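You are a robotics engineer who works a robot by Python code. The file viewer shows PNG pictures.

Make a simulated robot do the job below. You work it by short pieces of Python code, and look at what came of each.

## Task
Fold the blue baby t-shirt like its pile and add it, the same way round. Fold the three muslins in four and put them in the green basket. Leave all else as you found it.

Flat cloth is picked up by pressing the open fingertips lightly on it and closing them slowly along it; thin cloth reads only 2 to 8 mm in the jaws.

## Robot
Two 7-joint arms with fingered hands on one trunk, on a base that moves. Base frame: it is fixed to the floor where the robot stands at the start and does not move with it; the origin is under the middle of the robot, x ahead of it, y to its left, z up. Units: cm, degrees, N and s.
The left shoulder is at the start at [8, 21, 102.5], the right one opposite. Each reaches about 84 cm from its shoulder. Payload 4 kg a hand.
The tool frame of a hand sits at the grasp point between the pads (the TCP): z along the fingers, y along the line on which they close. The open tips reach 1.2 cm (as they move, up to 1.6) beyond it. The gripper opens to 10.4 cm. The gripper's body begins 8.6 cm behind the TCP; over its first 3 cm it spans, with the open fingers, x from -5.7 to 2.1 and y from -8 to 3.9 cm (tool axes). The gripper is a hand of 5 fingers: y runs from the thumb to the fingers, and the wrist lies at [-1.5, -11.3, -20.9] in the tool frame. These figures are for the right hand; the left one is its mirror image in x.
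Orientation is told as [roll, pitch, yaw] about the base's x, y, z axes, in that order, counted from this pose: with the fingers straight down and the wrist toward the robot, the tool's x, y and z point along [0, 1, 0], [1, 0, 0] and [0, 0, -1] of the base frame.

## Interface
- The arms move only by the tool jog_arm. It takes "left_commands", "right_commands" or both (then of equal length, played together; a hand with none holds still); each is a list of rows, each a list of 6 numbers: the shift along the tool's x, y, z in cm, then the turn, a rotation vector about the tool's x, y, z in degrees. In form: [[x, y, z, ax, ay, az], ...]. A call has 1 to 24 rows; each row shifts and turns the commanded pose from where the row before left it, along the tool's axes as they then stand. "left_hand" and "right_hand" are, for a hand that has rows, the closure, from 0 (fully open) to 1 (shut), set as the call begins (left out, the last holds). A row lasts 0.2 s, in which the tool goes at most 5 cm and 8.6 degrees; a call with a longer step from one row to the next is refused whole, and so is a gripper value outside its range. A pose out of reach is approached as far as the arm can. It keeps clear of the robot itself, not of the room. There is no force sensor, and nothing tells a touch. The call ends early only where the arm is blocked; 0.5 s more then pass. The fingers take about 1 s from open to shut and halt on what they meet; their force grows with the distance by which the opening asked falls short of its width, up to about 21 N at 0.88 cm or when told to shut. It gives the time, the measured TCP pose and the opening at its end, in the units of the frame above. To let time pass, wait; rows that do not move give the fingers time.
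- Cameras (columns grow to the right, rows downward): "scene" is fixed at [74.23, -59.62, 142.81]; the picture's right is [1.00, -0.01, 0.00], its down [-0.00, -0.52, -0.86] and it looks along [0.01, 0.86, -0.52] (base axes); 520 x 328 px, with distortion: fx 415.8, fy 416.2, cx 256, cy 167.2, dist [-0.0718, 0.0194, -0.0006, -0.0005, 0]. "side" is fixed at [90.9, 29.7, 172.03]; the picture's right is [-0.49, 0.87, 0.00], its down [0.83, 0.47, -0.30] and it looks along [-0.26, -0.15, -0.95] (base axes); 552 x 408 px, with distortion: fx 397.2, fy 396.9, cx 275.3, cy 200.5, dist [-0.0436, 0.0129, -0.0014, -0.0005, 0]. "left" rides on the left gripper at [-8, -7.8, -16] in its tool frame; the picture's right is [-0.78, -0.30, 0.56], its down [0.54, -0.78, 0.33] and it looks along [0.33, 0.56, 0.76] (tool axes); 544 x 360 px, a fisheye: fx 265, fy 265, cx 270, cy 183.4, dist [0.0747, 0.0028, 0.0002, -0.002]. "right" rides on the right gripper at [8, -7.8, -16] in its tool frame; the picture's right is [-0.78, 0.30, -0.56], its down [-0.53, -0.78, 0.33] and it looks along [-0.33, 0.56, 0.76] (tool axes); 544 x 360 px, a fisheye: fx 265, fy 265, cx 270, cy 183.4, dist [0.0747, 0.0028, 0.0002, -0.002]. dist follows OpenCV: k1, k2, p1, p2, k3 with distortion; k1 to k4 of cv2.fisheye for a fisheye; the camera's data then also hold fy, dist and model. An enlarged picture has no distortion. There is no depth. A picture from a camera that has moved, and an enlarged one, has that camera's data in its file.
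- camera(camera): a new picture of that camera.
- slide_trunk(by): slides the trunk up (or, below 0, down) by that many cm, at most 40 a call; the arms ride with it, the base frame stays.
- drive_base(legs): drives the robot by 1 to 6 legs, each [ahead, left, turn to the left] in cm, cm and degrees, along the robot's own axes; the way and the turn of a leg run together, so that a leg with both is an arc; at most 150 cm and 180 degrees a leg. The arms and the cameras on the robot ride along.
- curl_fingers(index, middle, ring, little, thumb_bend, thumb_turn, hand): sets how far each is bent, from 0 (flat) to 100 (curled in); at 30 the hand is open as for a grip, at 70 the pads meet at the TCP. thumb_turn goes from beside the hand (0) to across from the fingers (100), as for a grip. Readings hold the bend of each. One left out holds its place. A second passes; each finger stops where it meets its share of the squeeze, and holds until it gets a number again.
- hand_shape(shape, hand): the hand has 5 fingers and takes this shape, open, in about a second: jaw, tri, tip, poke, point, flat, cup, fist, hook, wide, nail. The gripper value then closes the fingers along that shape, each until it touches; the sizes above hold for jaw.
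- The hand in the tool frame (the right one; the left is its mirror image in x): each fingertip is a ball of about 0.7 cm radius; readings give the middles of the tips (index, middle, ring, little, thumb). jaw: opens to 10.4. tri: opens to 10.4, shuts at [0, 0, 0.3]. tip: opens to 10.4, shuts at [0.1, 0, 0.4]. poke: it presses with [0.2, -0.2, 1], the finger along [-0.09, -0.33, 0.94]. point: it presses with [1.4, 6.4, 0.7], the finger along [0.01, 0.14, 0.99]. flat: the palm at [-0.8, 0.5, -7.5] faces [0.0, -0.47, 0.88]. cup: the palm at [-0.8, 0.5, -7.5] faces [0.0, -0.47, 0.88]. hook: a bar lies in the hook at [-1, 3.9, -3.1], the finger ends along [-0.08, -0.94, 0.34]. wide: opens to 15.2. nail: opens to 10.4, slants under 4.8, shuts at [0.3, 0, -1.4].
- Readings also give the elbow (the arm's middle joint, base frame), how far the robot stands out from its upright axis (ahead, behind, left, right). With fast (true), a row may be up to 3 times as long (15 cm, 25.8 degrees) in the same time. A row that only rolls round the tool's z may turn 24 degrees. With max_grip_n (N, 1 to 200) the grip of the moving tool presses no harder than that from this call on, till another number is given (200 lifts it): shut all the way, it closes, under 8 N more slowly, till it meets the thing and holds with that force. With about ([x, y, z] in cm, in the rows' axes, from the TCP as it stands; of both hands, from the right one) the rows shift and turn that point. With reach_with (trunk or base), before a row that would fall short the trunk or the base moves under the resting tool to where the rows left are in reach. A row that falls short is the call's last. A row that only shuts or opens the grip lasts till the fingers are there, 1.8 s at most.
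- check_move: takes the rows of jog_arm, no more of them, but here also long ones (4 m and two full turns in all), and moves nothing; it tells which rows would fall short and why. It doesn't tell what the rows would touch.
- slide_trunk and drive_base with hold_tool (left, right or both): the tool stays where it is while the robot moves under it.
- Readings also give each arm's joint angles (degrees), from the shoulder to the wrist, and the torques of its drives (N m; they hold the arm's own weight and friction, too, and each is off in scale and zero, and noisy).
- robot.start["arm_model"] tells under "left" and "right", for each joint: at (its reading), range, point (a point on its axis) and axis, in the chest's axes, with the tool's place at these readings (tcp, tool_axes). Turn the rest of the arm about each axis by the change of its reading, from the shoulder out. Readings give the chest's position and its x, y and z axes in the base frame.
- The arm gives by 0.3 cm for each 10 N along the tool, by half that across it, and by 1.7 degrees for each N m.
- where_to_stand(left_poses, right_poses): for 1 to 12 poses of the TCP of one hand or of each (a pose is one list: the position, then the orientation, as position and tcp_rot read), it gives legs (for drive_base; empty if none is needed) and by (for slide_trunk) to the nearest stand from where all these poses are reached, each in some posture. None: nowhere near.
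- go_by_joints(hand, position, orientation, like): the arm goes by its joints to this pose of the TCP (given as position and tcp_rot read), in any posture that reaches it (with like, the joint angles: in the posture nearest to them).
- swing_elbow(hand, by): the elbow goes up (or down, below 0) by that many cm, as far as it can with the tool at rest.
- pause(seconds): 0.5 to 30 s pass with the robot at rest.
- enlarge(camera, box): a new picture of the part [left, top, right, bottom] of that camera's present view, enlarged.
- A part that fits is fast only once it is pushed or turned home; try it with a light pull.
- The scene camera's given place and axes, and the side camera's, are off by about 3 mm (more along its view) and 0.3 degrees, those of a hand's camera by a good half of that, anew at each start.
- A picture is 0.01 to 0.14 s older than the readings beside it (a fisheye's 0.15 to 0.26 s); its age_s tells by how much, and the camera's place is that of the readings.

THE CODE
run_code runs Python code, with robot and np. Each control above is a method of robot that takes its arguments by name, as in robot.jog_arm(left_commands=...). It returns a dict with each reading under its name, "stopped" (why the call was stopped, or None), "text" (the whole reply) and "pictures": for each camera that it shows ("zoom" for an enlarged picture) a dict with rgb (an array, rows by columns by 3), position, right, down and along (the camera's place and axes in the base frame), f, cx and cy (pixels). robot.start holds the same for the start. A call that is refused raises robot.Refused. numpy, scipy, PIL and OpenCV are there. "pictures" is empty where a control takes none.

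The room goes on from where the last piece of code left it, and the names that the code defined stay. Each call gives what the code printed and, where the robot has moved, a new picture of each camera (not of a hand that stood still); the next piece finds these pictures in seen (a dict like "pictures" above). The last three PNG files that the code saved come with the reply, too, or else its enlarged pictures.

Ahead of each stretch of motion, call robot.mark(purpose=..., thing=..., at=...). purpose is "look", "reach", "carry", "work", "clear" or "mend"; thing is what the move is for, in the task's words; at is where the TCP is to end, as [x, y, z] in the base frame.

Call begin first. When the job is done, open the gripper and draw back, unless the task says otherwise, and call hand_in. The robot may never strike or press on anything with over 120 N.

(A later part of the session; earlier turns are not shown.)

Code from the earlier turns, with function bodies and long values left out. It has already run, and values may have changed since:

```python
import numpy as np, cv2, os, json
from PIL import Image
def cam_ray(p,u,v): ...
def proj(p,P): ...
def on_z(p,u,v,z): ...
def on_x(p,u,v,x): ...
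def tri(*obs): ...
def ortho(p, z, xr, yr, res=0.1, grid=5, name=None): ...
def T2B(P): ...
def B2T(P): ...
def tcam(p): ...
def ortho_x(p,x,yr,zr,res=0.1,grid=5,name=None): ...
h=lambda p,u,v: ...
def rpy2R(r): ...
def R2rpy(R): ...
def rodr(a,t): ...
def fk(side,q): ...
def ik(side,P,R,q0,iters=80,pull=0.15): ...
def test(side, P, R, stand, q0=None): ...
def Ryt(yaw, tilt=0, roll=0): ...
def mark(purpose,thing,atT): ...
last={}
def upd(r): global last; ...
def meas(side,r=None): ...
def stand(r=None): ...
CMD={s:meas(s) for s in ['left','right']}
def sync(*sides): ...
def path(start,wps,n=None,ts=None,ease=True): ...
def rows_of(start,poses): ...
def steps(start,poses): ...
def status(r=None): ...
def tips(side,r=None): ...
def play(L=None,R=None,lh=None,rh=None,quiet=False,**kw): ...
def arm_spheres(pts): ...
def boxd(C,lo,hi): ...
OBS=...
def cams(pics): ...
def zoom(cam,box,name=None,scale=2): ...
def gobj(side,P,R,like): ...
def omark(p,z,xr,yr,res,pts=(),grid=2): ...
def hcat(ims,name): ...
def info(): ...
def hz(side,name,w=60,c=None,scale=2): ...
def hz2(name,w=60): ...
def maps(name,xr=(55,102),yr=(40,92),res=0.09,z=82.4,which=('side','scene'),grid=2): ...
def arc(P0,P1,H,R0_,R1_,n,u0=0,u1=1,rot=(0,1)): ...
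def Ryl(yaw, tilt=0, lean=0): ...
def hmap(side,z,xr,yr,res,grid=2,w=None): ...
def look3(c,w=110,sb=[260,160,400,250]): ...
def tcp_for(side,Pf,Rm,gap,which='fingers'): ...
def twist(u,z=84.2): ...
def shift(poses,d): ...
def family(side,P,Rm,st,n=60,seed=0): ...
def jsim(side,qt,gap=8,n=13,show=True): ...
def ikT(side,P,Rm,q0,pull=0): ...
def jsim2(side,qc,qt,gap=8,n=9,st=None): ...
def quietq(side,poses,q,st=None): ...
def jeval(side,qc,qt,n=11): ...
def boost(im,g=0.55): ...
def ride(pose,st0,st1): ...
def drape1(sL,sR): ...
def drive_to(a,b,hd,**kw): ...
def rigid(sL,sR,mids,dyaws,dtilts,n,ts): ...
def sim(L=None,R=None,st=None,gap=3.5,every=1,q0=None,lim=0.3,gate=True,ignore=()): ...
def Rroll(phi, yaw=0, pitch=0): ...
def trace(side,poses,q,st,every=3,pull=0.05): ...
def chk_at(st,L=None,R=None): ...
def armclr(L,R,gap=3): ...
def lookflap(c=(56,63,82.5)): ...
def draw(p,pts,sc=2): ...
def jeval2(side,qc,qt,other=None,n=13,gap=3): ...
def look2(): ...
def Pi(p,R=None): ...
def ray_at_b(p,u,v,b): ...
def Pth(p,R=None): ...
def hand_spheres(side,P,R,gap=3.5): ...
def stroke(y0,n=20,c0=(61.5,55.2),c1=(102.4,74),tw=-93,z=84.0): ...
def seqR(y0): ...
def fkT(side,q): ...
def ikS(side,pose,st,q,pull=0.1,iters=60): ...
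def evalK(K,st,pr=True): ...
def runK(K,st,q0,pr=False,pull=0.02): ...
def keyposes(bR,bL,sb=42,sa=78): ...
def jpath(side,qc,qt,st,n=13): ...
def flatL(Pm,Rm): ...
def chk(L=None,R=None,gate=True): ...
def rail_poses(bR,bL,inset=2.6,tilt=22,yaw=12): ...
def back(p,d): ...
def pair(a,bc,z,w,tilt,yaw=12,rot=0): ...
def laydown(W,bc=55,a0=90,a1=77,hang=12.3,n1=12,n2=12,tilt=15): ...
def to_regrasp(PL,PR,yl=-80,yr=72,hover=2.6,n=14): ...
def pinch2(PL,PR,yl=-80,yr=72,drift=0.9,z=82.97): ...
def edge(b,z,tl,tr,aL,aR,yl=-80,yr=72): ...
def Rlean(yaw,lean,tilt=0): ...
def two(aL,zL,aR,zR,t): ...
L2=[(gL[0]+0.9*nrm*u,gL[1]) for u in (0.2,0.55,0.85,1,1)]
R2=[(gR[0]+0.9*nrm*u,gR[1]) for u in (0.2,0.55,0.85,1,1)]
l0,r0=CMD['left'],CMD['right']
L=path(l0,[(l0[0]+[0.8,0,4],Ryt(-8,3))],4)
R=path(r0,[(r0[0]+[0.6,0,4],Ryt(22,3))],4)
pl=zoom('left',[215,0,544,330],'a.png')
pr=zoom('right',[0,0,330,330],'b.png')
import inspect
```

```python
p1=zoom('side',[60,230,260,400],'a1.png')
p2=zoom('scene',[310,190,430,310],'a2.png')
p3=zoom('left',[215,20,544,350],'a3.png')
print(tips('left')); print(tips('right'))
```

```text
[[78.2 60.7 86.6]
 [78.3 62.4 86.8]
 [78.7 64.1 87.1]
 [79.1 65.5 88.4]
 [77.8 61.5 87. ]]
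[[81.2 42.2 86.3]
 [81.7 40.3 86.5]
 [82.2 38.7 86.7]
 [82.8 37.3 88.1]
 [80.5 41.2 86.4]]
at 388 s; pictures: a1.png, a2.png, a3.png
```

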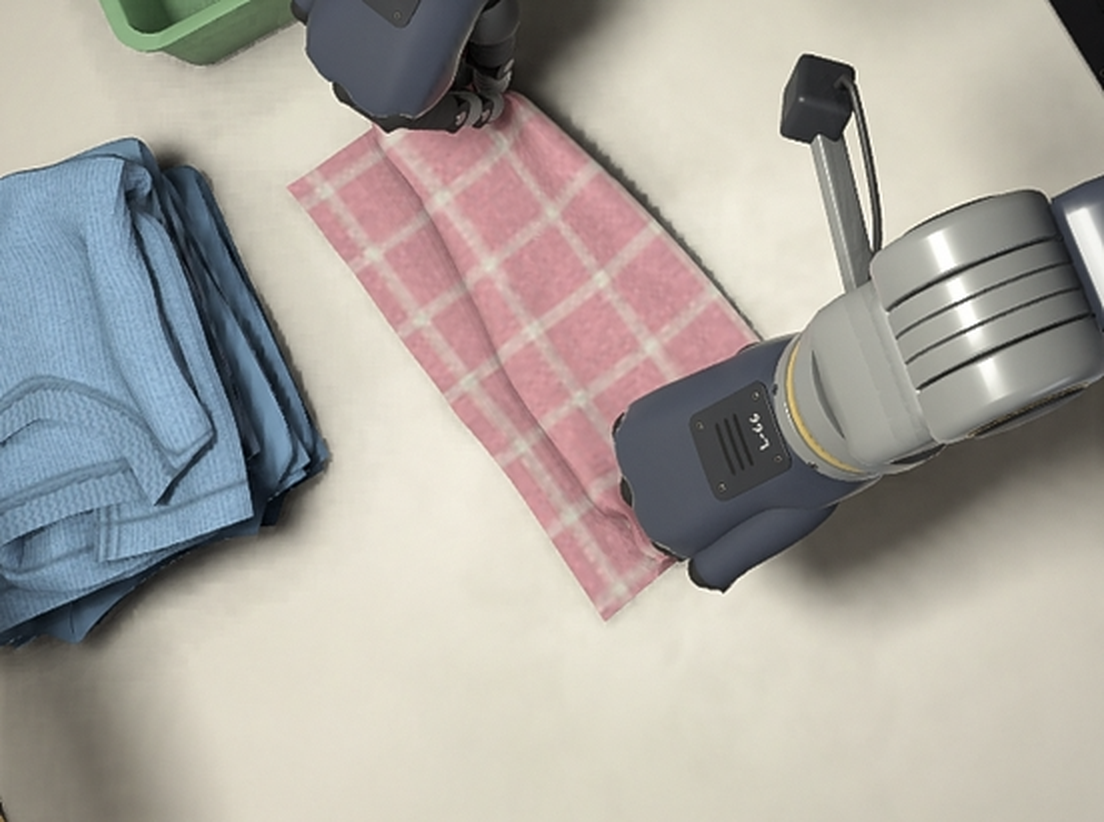

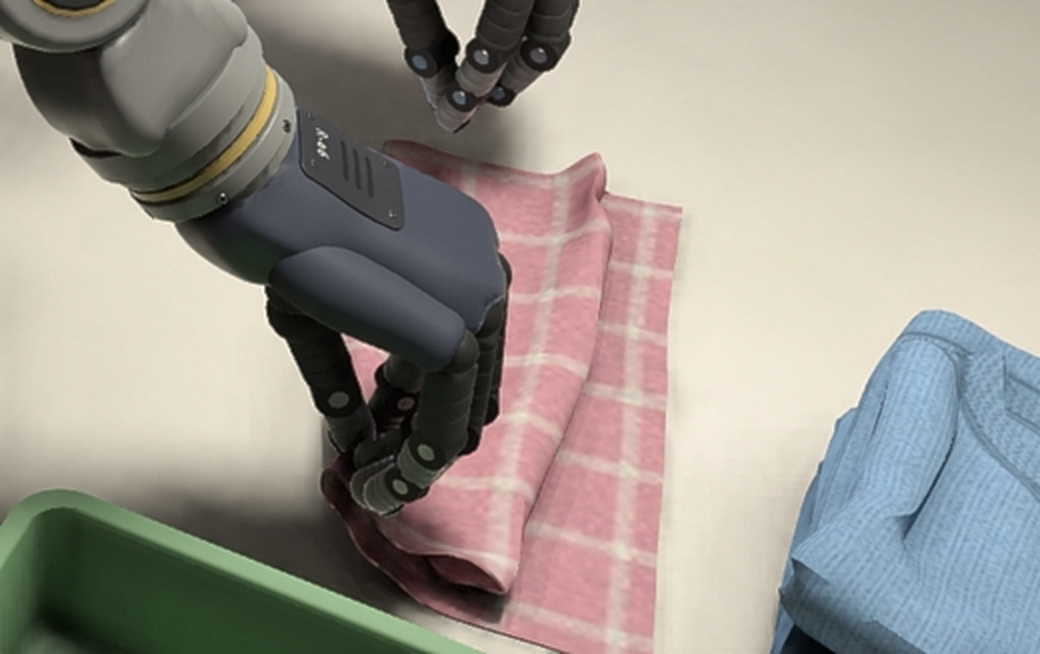

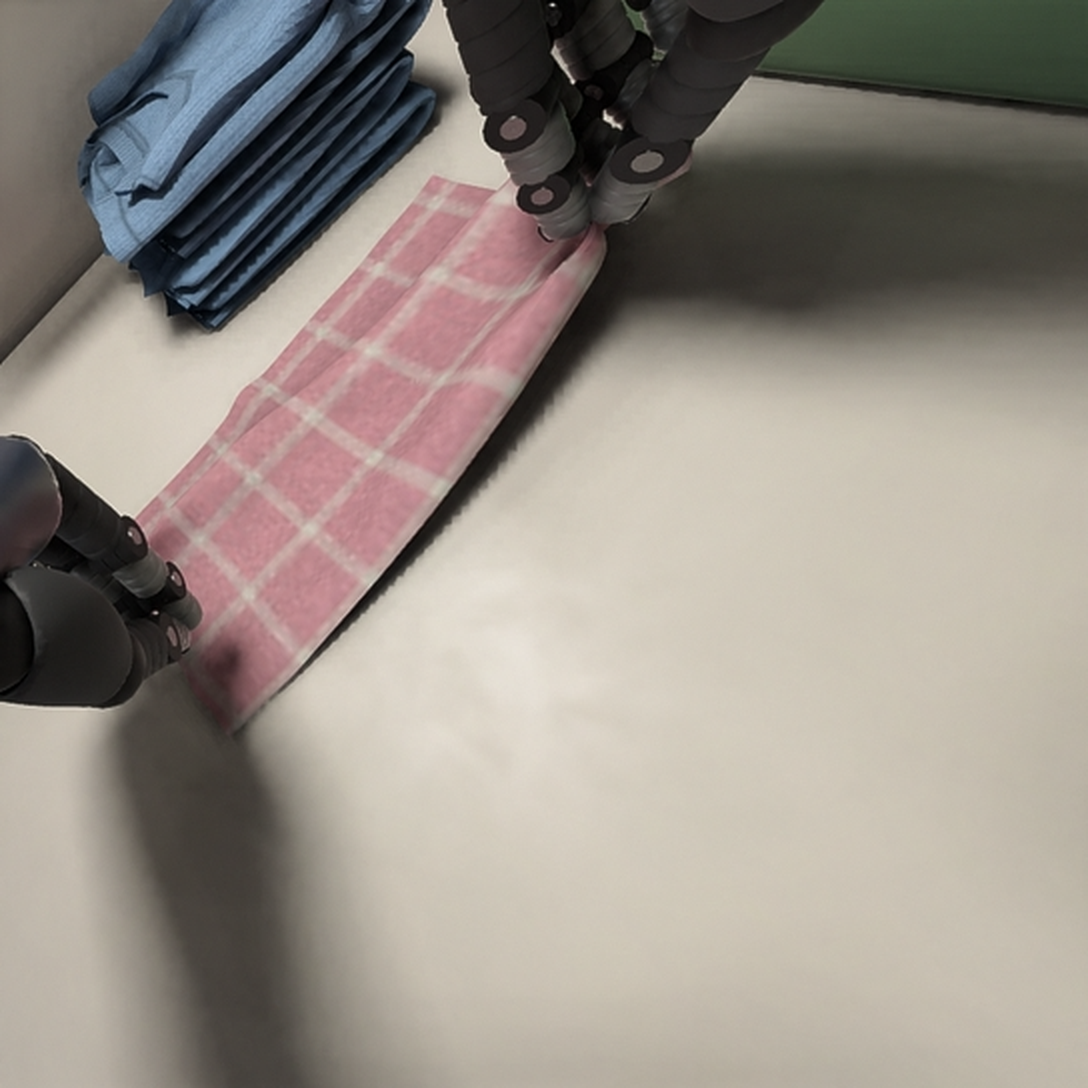

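```python
print('end',tri(h(p3,232,733),h(p2,386,144)))
for z in (82.2,82.6,83,83.5,84):
    print(z,[on_z(*h(p3,u,v),z).round(1)[:2] for u,v in [(232,733),(300,665),(372,585),(445,492),(517,390)]], on_z(*h(p2,386,144),z).round(1)[:2], on_z(*h(p1,762,342),z).round(1)[:2], on_z(*h(p1,655,228),z).round(1)[:2], on_z(*h(p1,597,170),z).round(1)[:2])
print('cross', tri(h(p3,372,585),h(p1,762,342)), tri(h(p3,445,492),h(p1,715,288)),tri(h(p3,517,390),h(p1,655,228)))
print('grid', tri(h(p3,311,528),h(p1,653,350)), tri(h(p3,372,459),h(p1,598,277)),tri(h(p3,250,478),h(p1,580,398)))
print(OBS)
im=np.hstack([ortho(p3,82.4,(68,96),(34,70),0.05,2),ortho(p1,82.4,(68,96),(34,70),0.05,2)]); Image.fromarray(im).save('o.png')
```

```text
end (array([75.4, 62.4, 82.5]), [0.11, 0.11])
82.2 [array([75.6, 62.6]), array([76.2, 58.7]), array([77.1, 54.6]), array([78.4, 50.3]), array([80. , 45.9])] [75.2 62.6] [76.  57.8] [77.8 50.5] [79.  46.6]
82.6 [array([75.4, 62.4]), array([76.1, 58.6]), array([77. , 54.6]), array([78.2, 50.4]), array([79.8, 46.1])] [75.3 62.1] [75.9 57.9] [77.8 50.6] [78.9 46.7]
83 [array([75.3, 62.2]), array([75.9, 58.5]), array([76.8, 54.6]), array([78. , 50.5]), array([79.5, 46.3])] [75.5 61.6] [75.9 57.9] [77.7 50.7] [78.8 46.8]
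83.5 [array([75.1, 62. ]), array([75.7, 58.4]), array([76.6, 54.6]), array([77.8, 50.6]), array([79.3, 46.5])] [75.6 60.9] [75.8 58. ] [77.6 50.8] [78.8 47. ]
84 [array([74.9, 61.9]), array([75.5, 58.3]), array([76.4, 54.6]), array([77.6, 50.7]), array([79. , 46.7])] [75.8 60.3] [75.8 58.1] [77.6 50.9] [78.7 47.1]
cross (array([76.9, 56.1, 80.7]), [1.66, 1.66]) (array([75.9, 53.4, 87.4]), [1.97, 1.97]) (array([76. , 50.9, 90.4]), [1.59, 1.59])
grid (array([80.6, 55.2, 82.3]), [0.27, 0.27]) (array([81. , 51.4, 83.2]), [0.02, 0.02]) (array([84.2, 55.7, 83.3]), [0.09, 0.09])
{'table': ((56, 3.5, 78), (113.5, 94.6, 82)), 'wall': ((114.3, -50, 0), (130, 150, 250)), 'rail': ((104.1, 5, 111.8), (105.6, 94, 113.4)), 'pile': ((94.8, 35, 82), (112, 54.5, 91.5)), 'basket': ((72, 11.5, 82), (93.8, 33.3, 89)), 'muslins': ((103.3, 9, 100.3), (106.2, 62, 113.5))}
at 388 s; pictures: o.png
```

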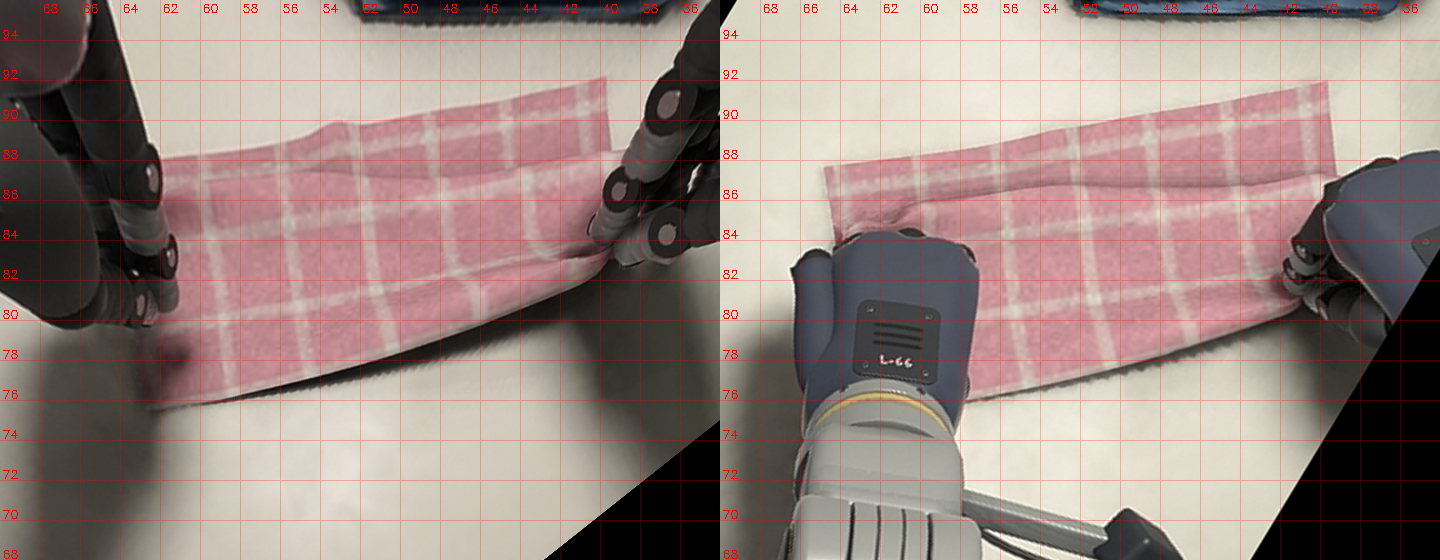

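```python
p4=zoom('right',[60,60,330,330],'a1.png')
p5=zoom('left',[350,50,440,140],'a2.png')
p6=zoom('scene',[335,225,385,275],'a3.png')
```

```text
at 391 s; pictures: a1.png, a2.png, a3.png
```

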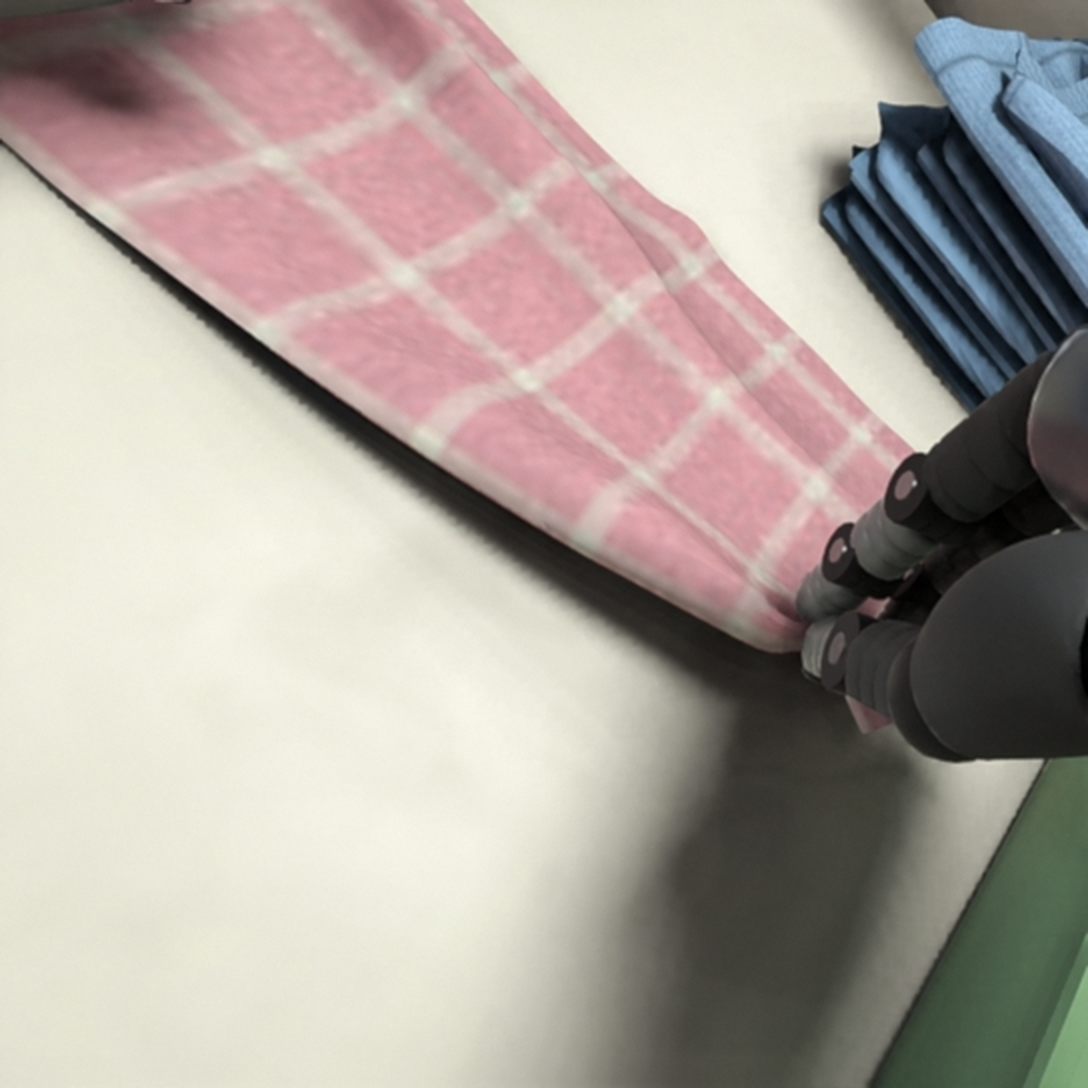

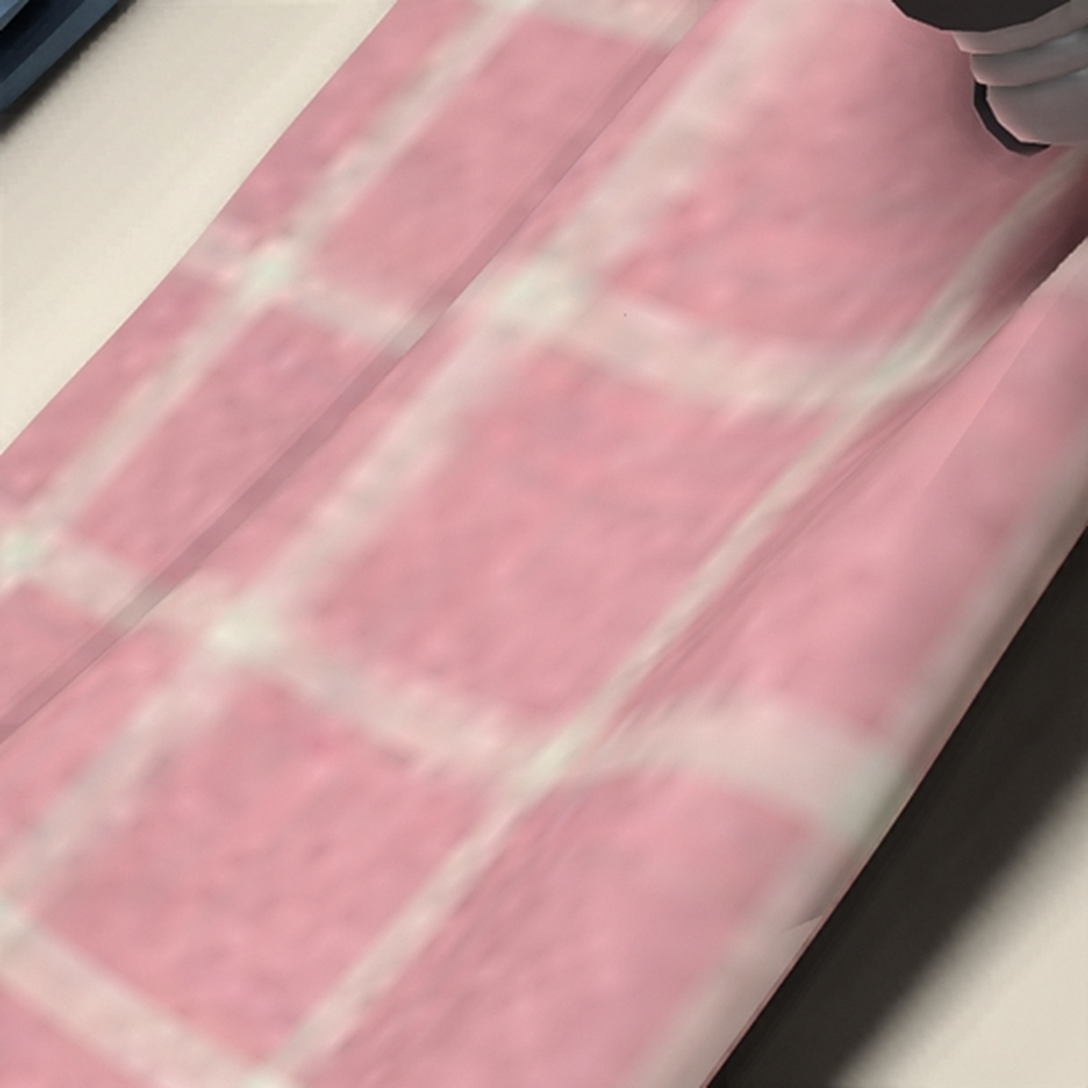

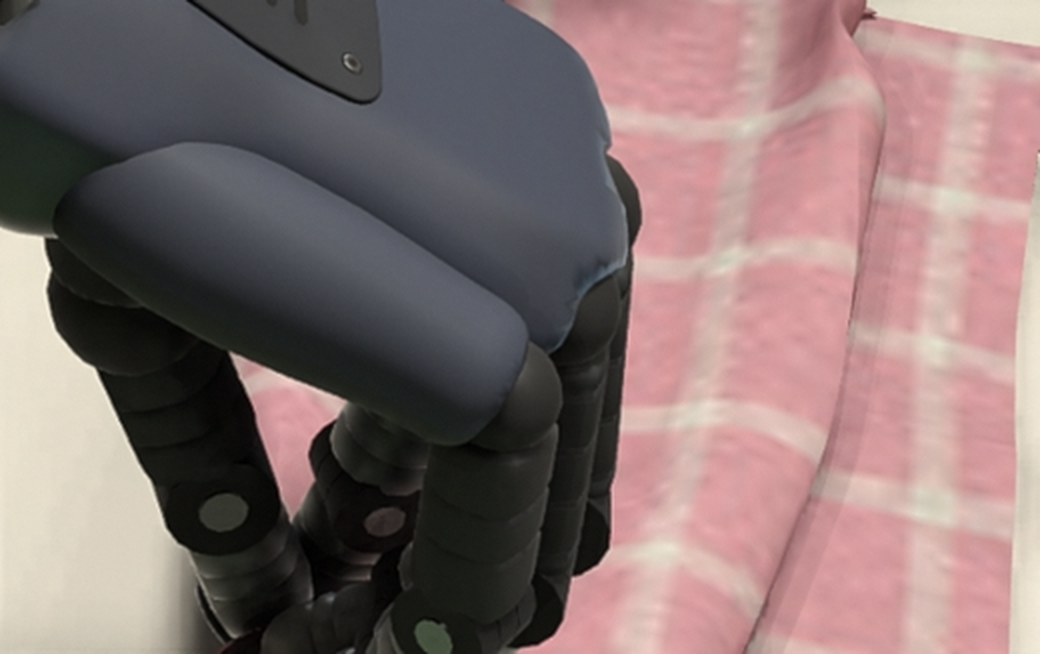

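```python
pL=(np.array([77.8,60.15,83.9]),Ryt(0,4))
L=path(CMD['left'],[pL],5)
sim(L,None); chk(L,None)
mark('mend','pink muslin',(77.8,60.15,82.75))
play(L,None,lh=0.72,max_grip_n=7)
print(tips('left').round(2)); print(np.array(last['left_fingertips']))
p3=hz('left','a1.png',70)
```

```text
{'left table': (3.7, 4), 'right table': (6.9, 4), 'right basket': (4.1, 0), 'arms': (1.5, 4)} {'left': array([ 70.,   7., -69.,  99.,   6., -60.,   0.]), 'right': array([ 17.,  42., -75.,  83.,  15., -63.,  41.])}
every row is in reach
t 394.6 stopped None stand [ 29.   37.9   0.1 126. ]
 left: P [77.87 60.13 83.89] rpy [-0.2 -4.1  0. ] err [ 0.07 -0.02 -0.01] 0.2 gap 2.67 q [ 79.  11. -82.  99.   7. -60.   6.] elb [36.  64.5 96.5]
 right: P [81.06 41.3  86.8 ] rpy [-0.  -3.1 21.9] err [ 0.13  0.06 -0.17] 0.1 gap 0.01 q [ 17.  42. -76.  83.  15. -62.  42.] elb [ 55.1   9.  103.9]
[[80.  59.6 83.6]
 [80.1 61.3 83.6]
 [80.1 63.  84. ]
 [80.2 64.3 85.2]
 [75.7 60.2 83.4]]
[[-0.6  2.1  0.4]
 [ 1.2  2.2  0.4]
 [ 2.9  2.2  0. ]
 [ 4.2  2.4 -1.2]
 [ 0.  -2.2  0.3]]
at 395 s; pictures: scene, left, side, a1.png
```

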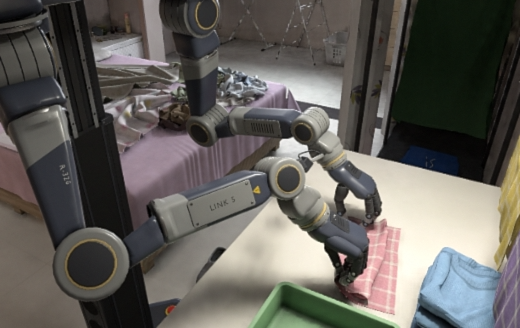

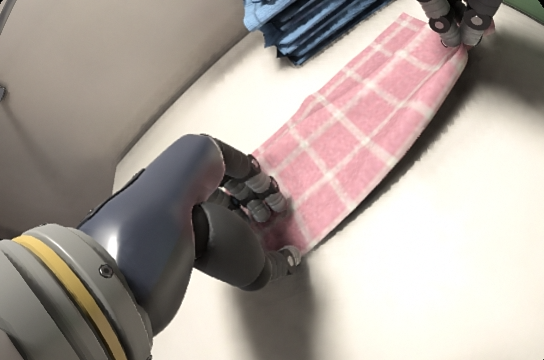

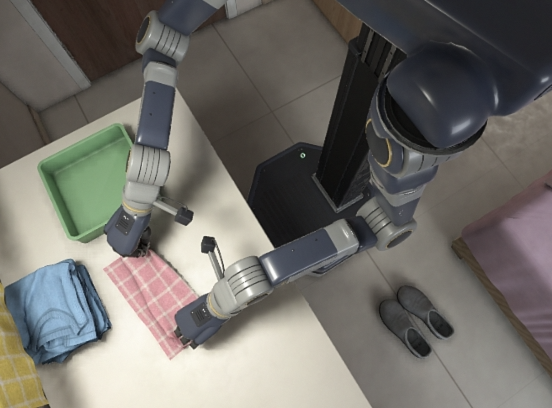

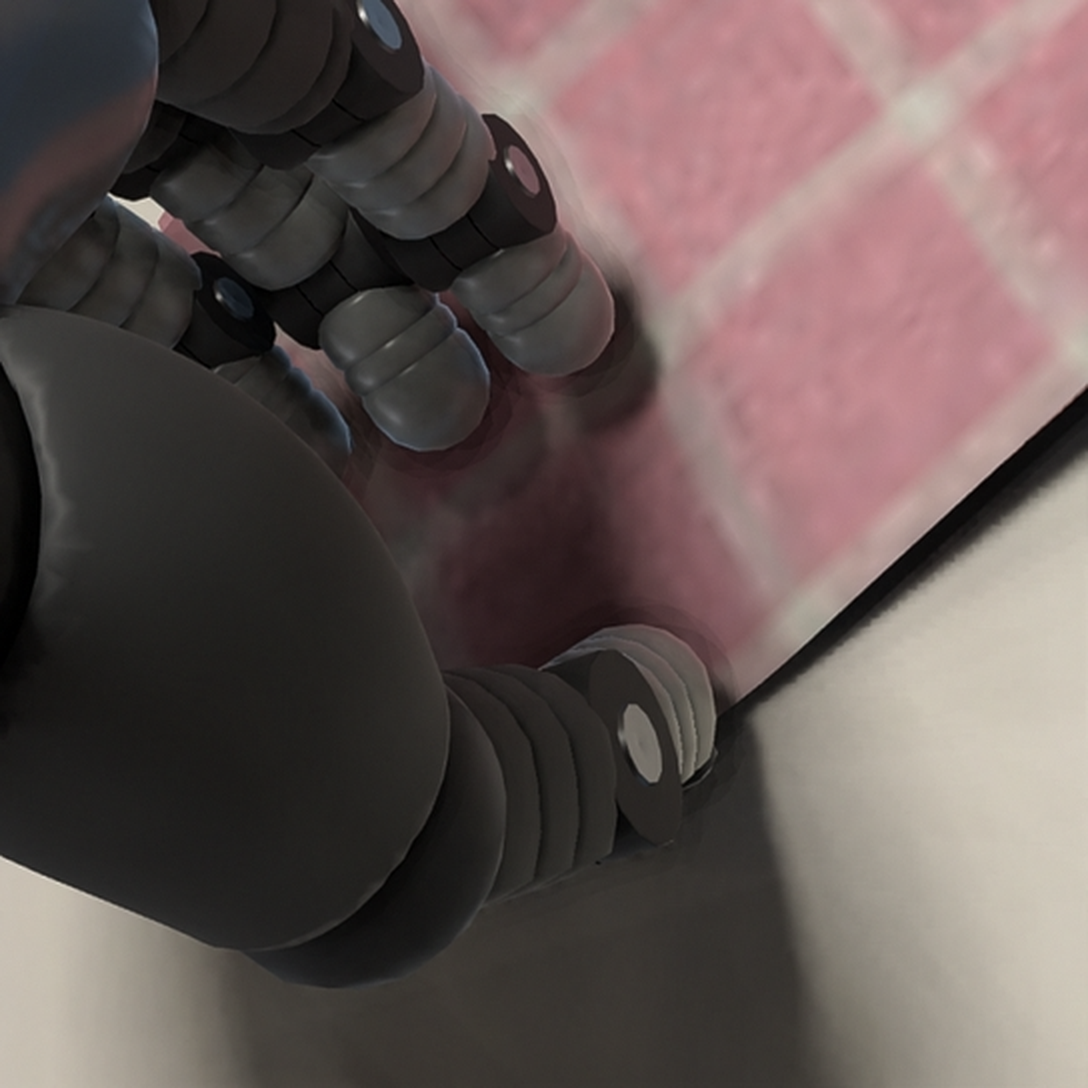

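```python
pL=(np.array([78.0,60.15,82.85]),Ryt(0,2))
play(path(CMD['left'],[pL],3),None,quiet=True)
print(tips('left').round(2))
play([pL]*6,None,lh=1.0,max_grip_n=7,quiet=True)
print(tips('left').round(2), last['left_opening'] if 'left_opening' in last else '')
up=[(pL[0]+[0.05*d,0,d],pL[1]) for d in (0.3,0.8,1.5,2.4,3.3,3.9)]
play(up,None,max_grip_n=14)
p3=hz('left','a1.png',90)
p2=zoom('scene',[310,190,430,310],'a2.png')
```

```text
[[80.1 59.5 82.9]
 [80.2 61.3 82.9]
 [80.2 63.  83.3]
 [80.4 64.3 84.5]
 [75.8 60.1 82.9]]
[[78.2 59.5 82.9]
 [78.3 61.1 82.9]
 [78.1 62.9 83.3]
 [78.2 64.4 84.6]
 [76.8 60.1 82.8]] 
t 399.5 stopped None stand [ 29.1  38.    0.1 126. ]
 left: P [78.21 60.22 86.82] rpy [-0.2 -2.   0. ] err [0.02 0.07 0.07] 0.2 gap 0.02 q [ 69.  18. -76. 102.  11. -67.  12.] elb [38.  68.1 97.4]
 right: P [81.05 41.3  86.8 ] rpy [-0.  -3.1 21.9] err [ 0.12  0.06 -0.17] 0.1 gap 0.01 q [ 17.  42. -76.  83.  15. -62.  42.] elb [ 55.1   9.  103.9]
at 400 s; pictures: scene, left, side, a1.png, a2.png
```

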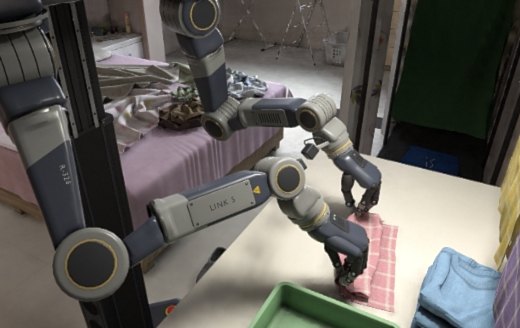

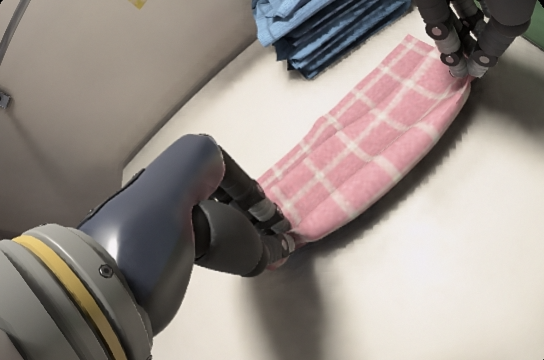

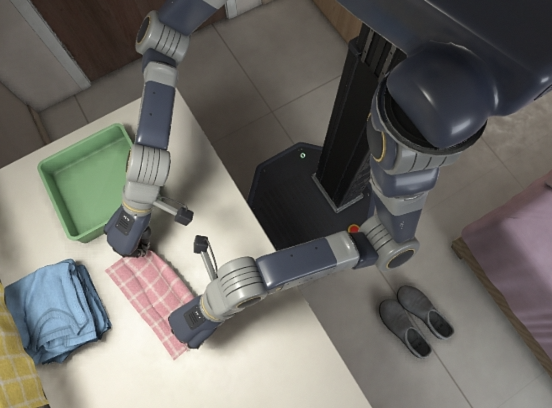

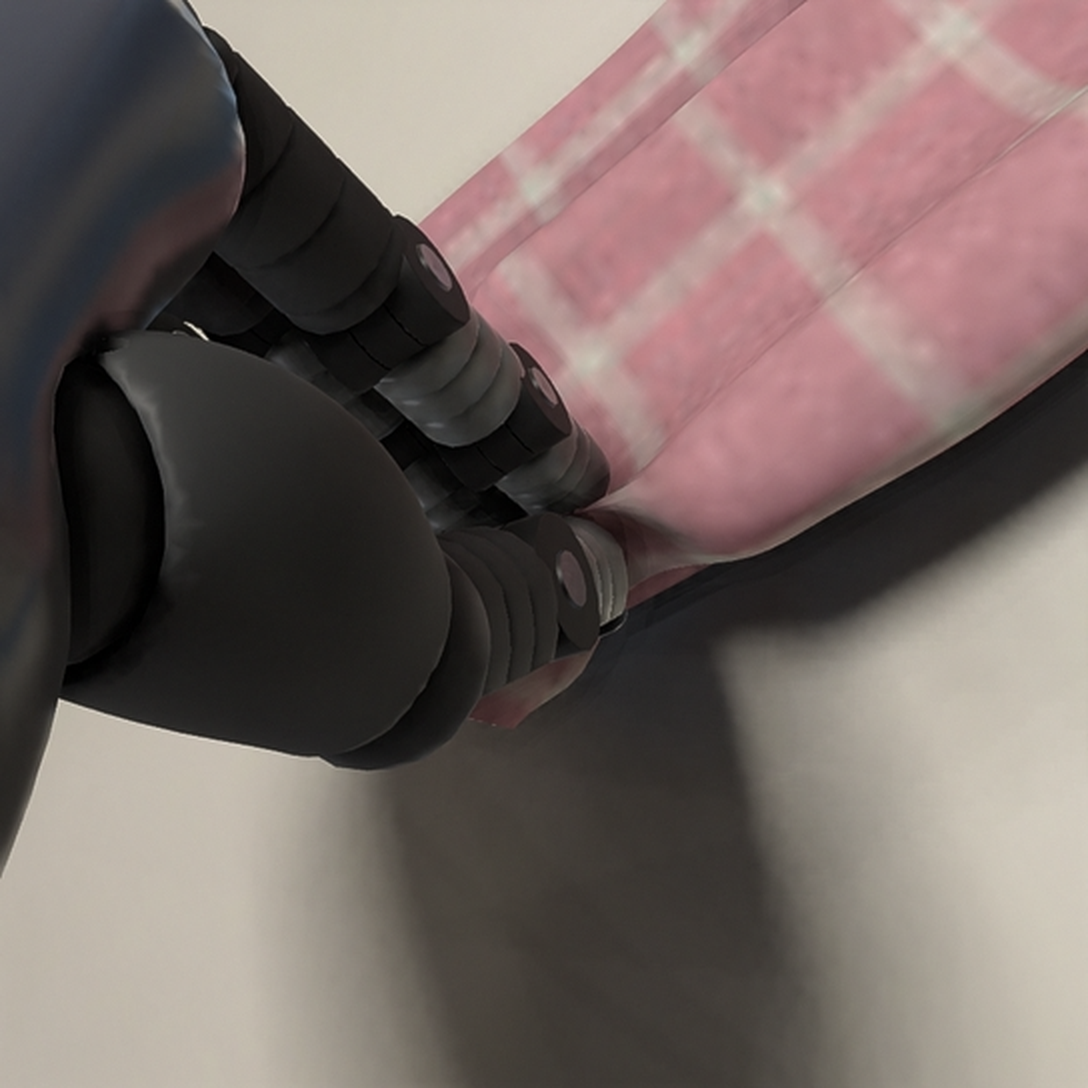

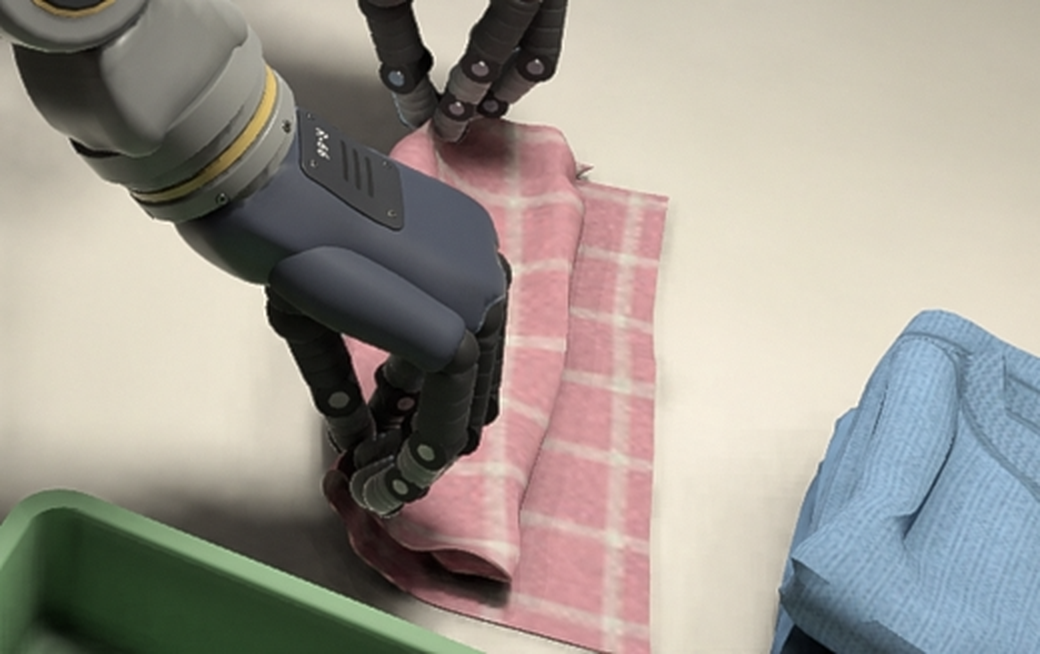

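```python
W=19.7
g1=pair(81.5,51.5,92,W,4,12,5); g2=pair(81,53,98.0,W,4,12,0)
L=path(CMD['left'],[g1[0],g2[0]],10); R=path(CMD['right'],[g1[1],g2[1]],10)
sim(L,R,gap=0.5); chk(L,R)
mark('mend','pink muslin',g2[0][0])
play(L,R)
robot.pause(seconds=0.6)
p2=zoom('scene',[300,150,430,290],'a2.png')
p3=zoom('left',[215,20,544,350],'a3.png')
p4=zoom('right',[10,0,340,330],'a1.png')
```

```text
{'left table': (7.4, 0), 'right table': (7.6, 0), 'right basket': (3.6, 0), 'arms': (0.9, 0)} {'left': array([ 60.,  40., -63., 103.,  37., -77.,   5.]), 'right': array([  7.,  54., -69.,  90.,  19., -83.,  54.])}
every row is in reach
t 402.0 stopped None stand [ 29.   38.    0.1 126.2]
 left: P [80.94 62.97 98.  ] rpy [ -0.1  -4.4 -11.9] err [-0.06  0.12  0.  ] 0.4 gap 0.02 q [ 61.  41. -64. 104.  37. -77.   6.] elb [ 44.1  76.2 103. ]
 right: P [81.05 43.27 97.93] rpy [-0.1 -4.  12.3] err [ 0.05  0.12 -0.07] 0.3 gap 0.01 q [  7.  54. -68.  90.  18. -84.  54.] elb [ 60.1  12.  108. ]
at 404 s; pictures: scene, right, left, side, a2.png, a3.png, a1.png
```

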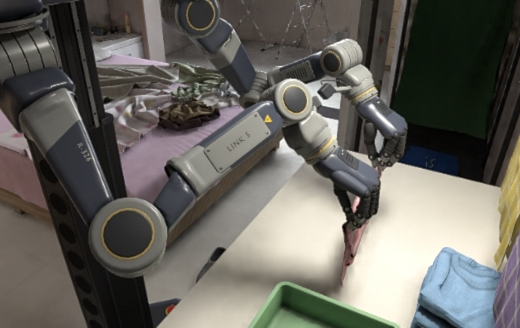

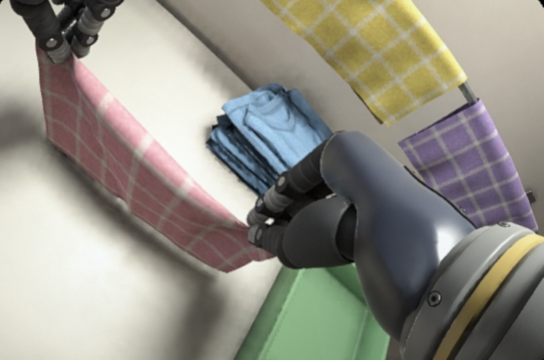

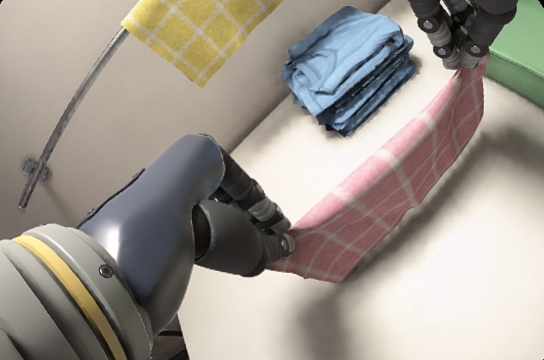

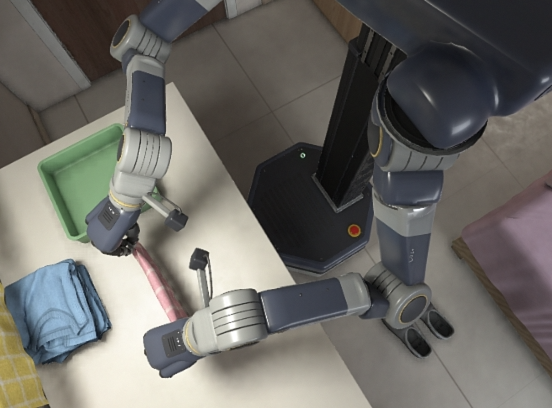

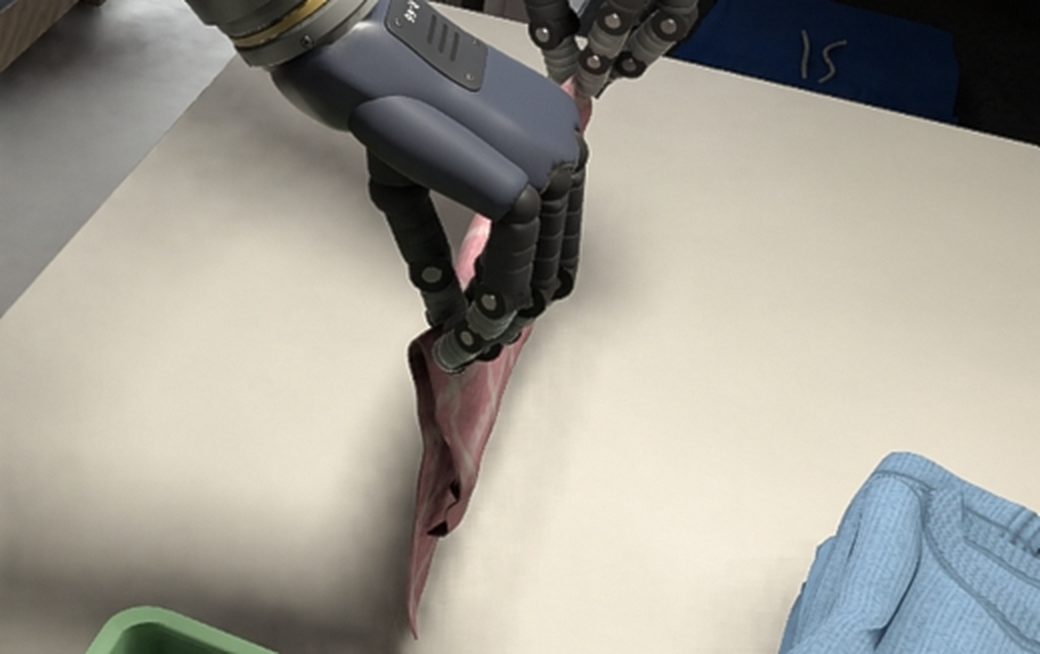

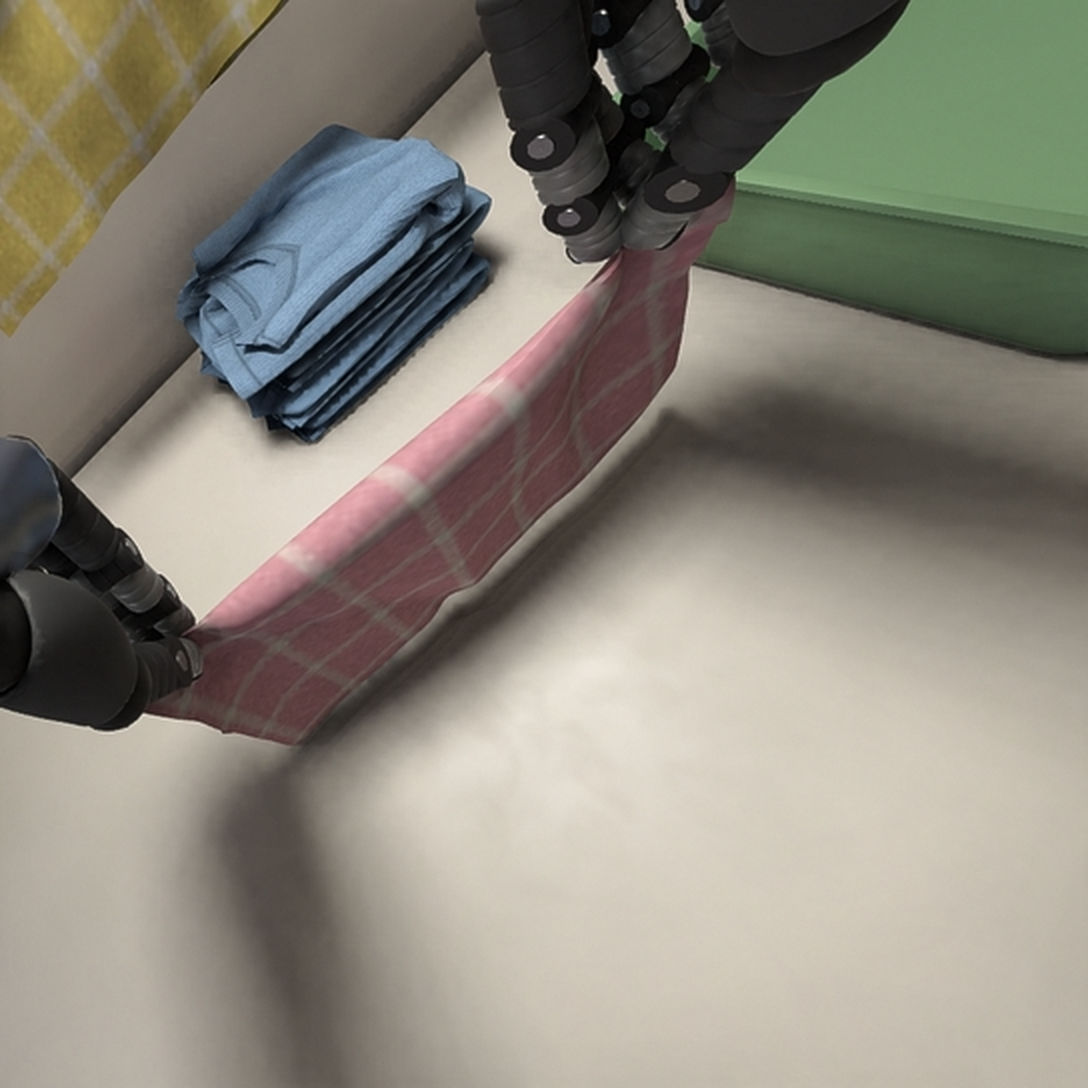

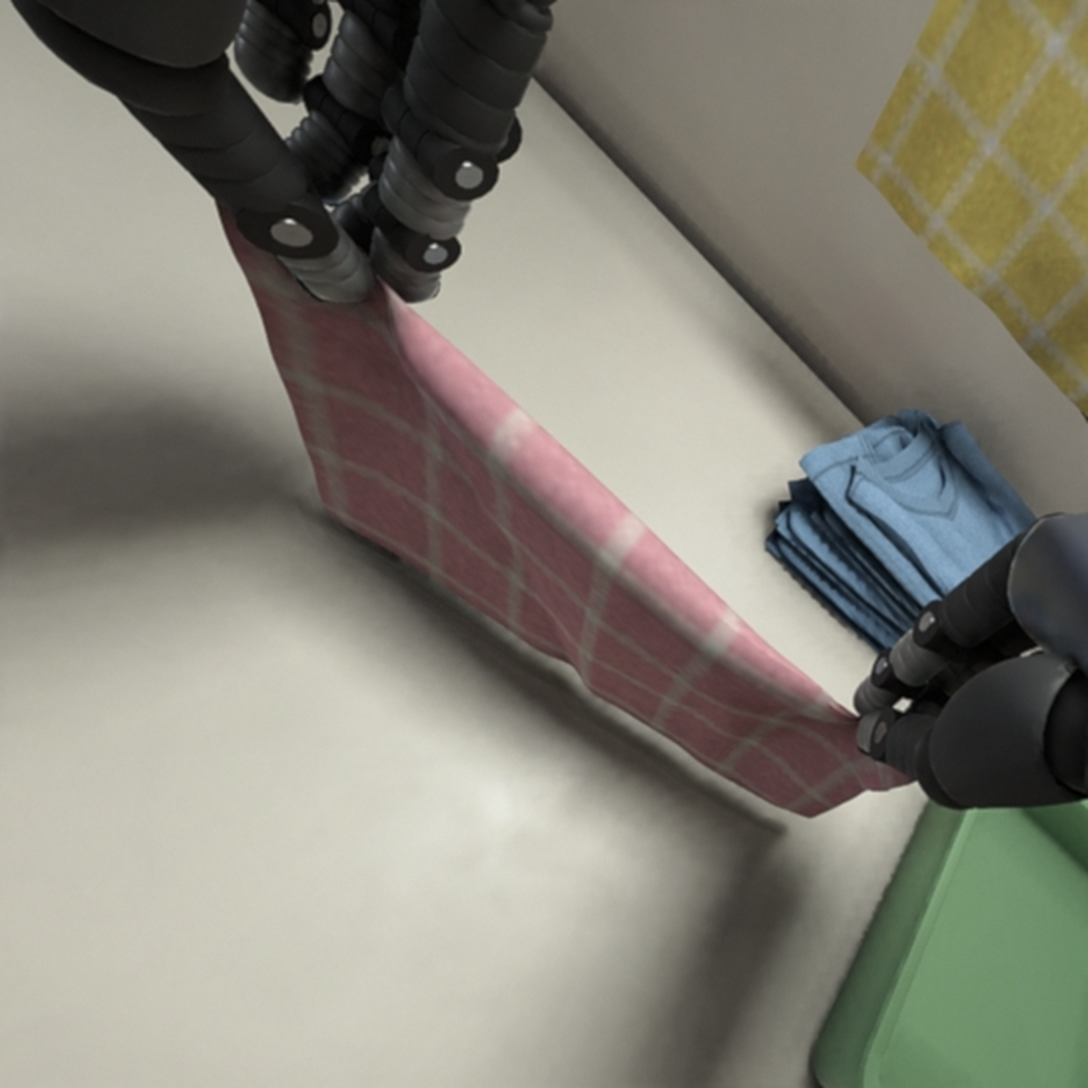

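```python
p2=zoom('scene',[325,215,395,292],'a2.png')
p1=zoom('side',[100,225,220,345],'a1.png')
print(tri(h(p3,300,745),h(p4,320,505)), tri(h(p3,678,370),h(p4,810,817)))
```

```text
(array([78.7, 64.1, 86.1]), [0.07, 0.07]) (array([81.7, 39.9, 85.5]), [0.05, 0.05])
at 404 s; pictures: a2.png, a1.png
```

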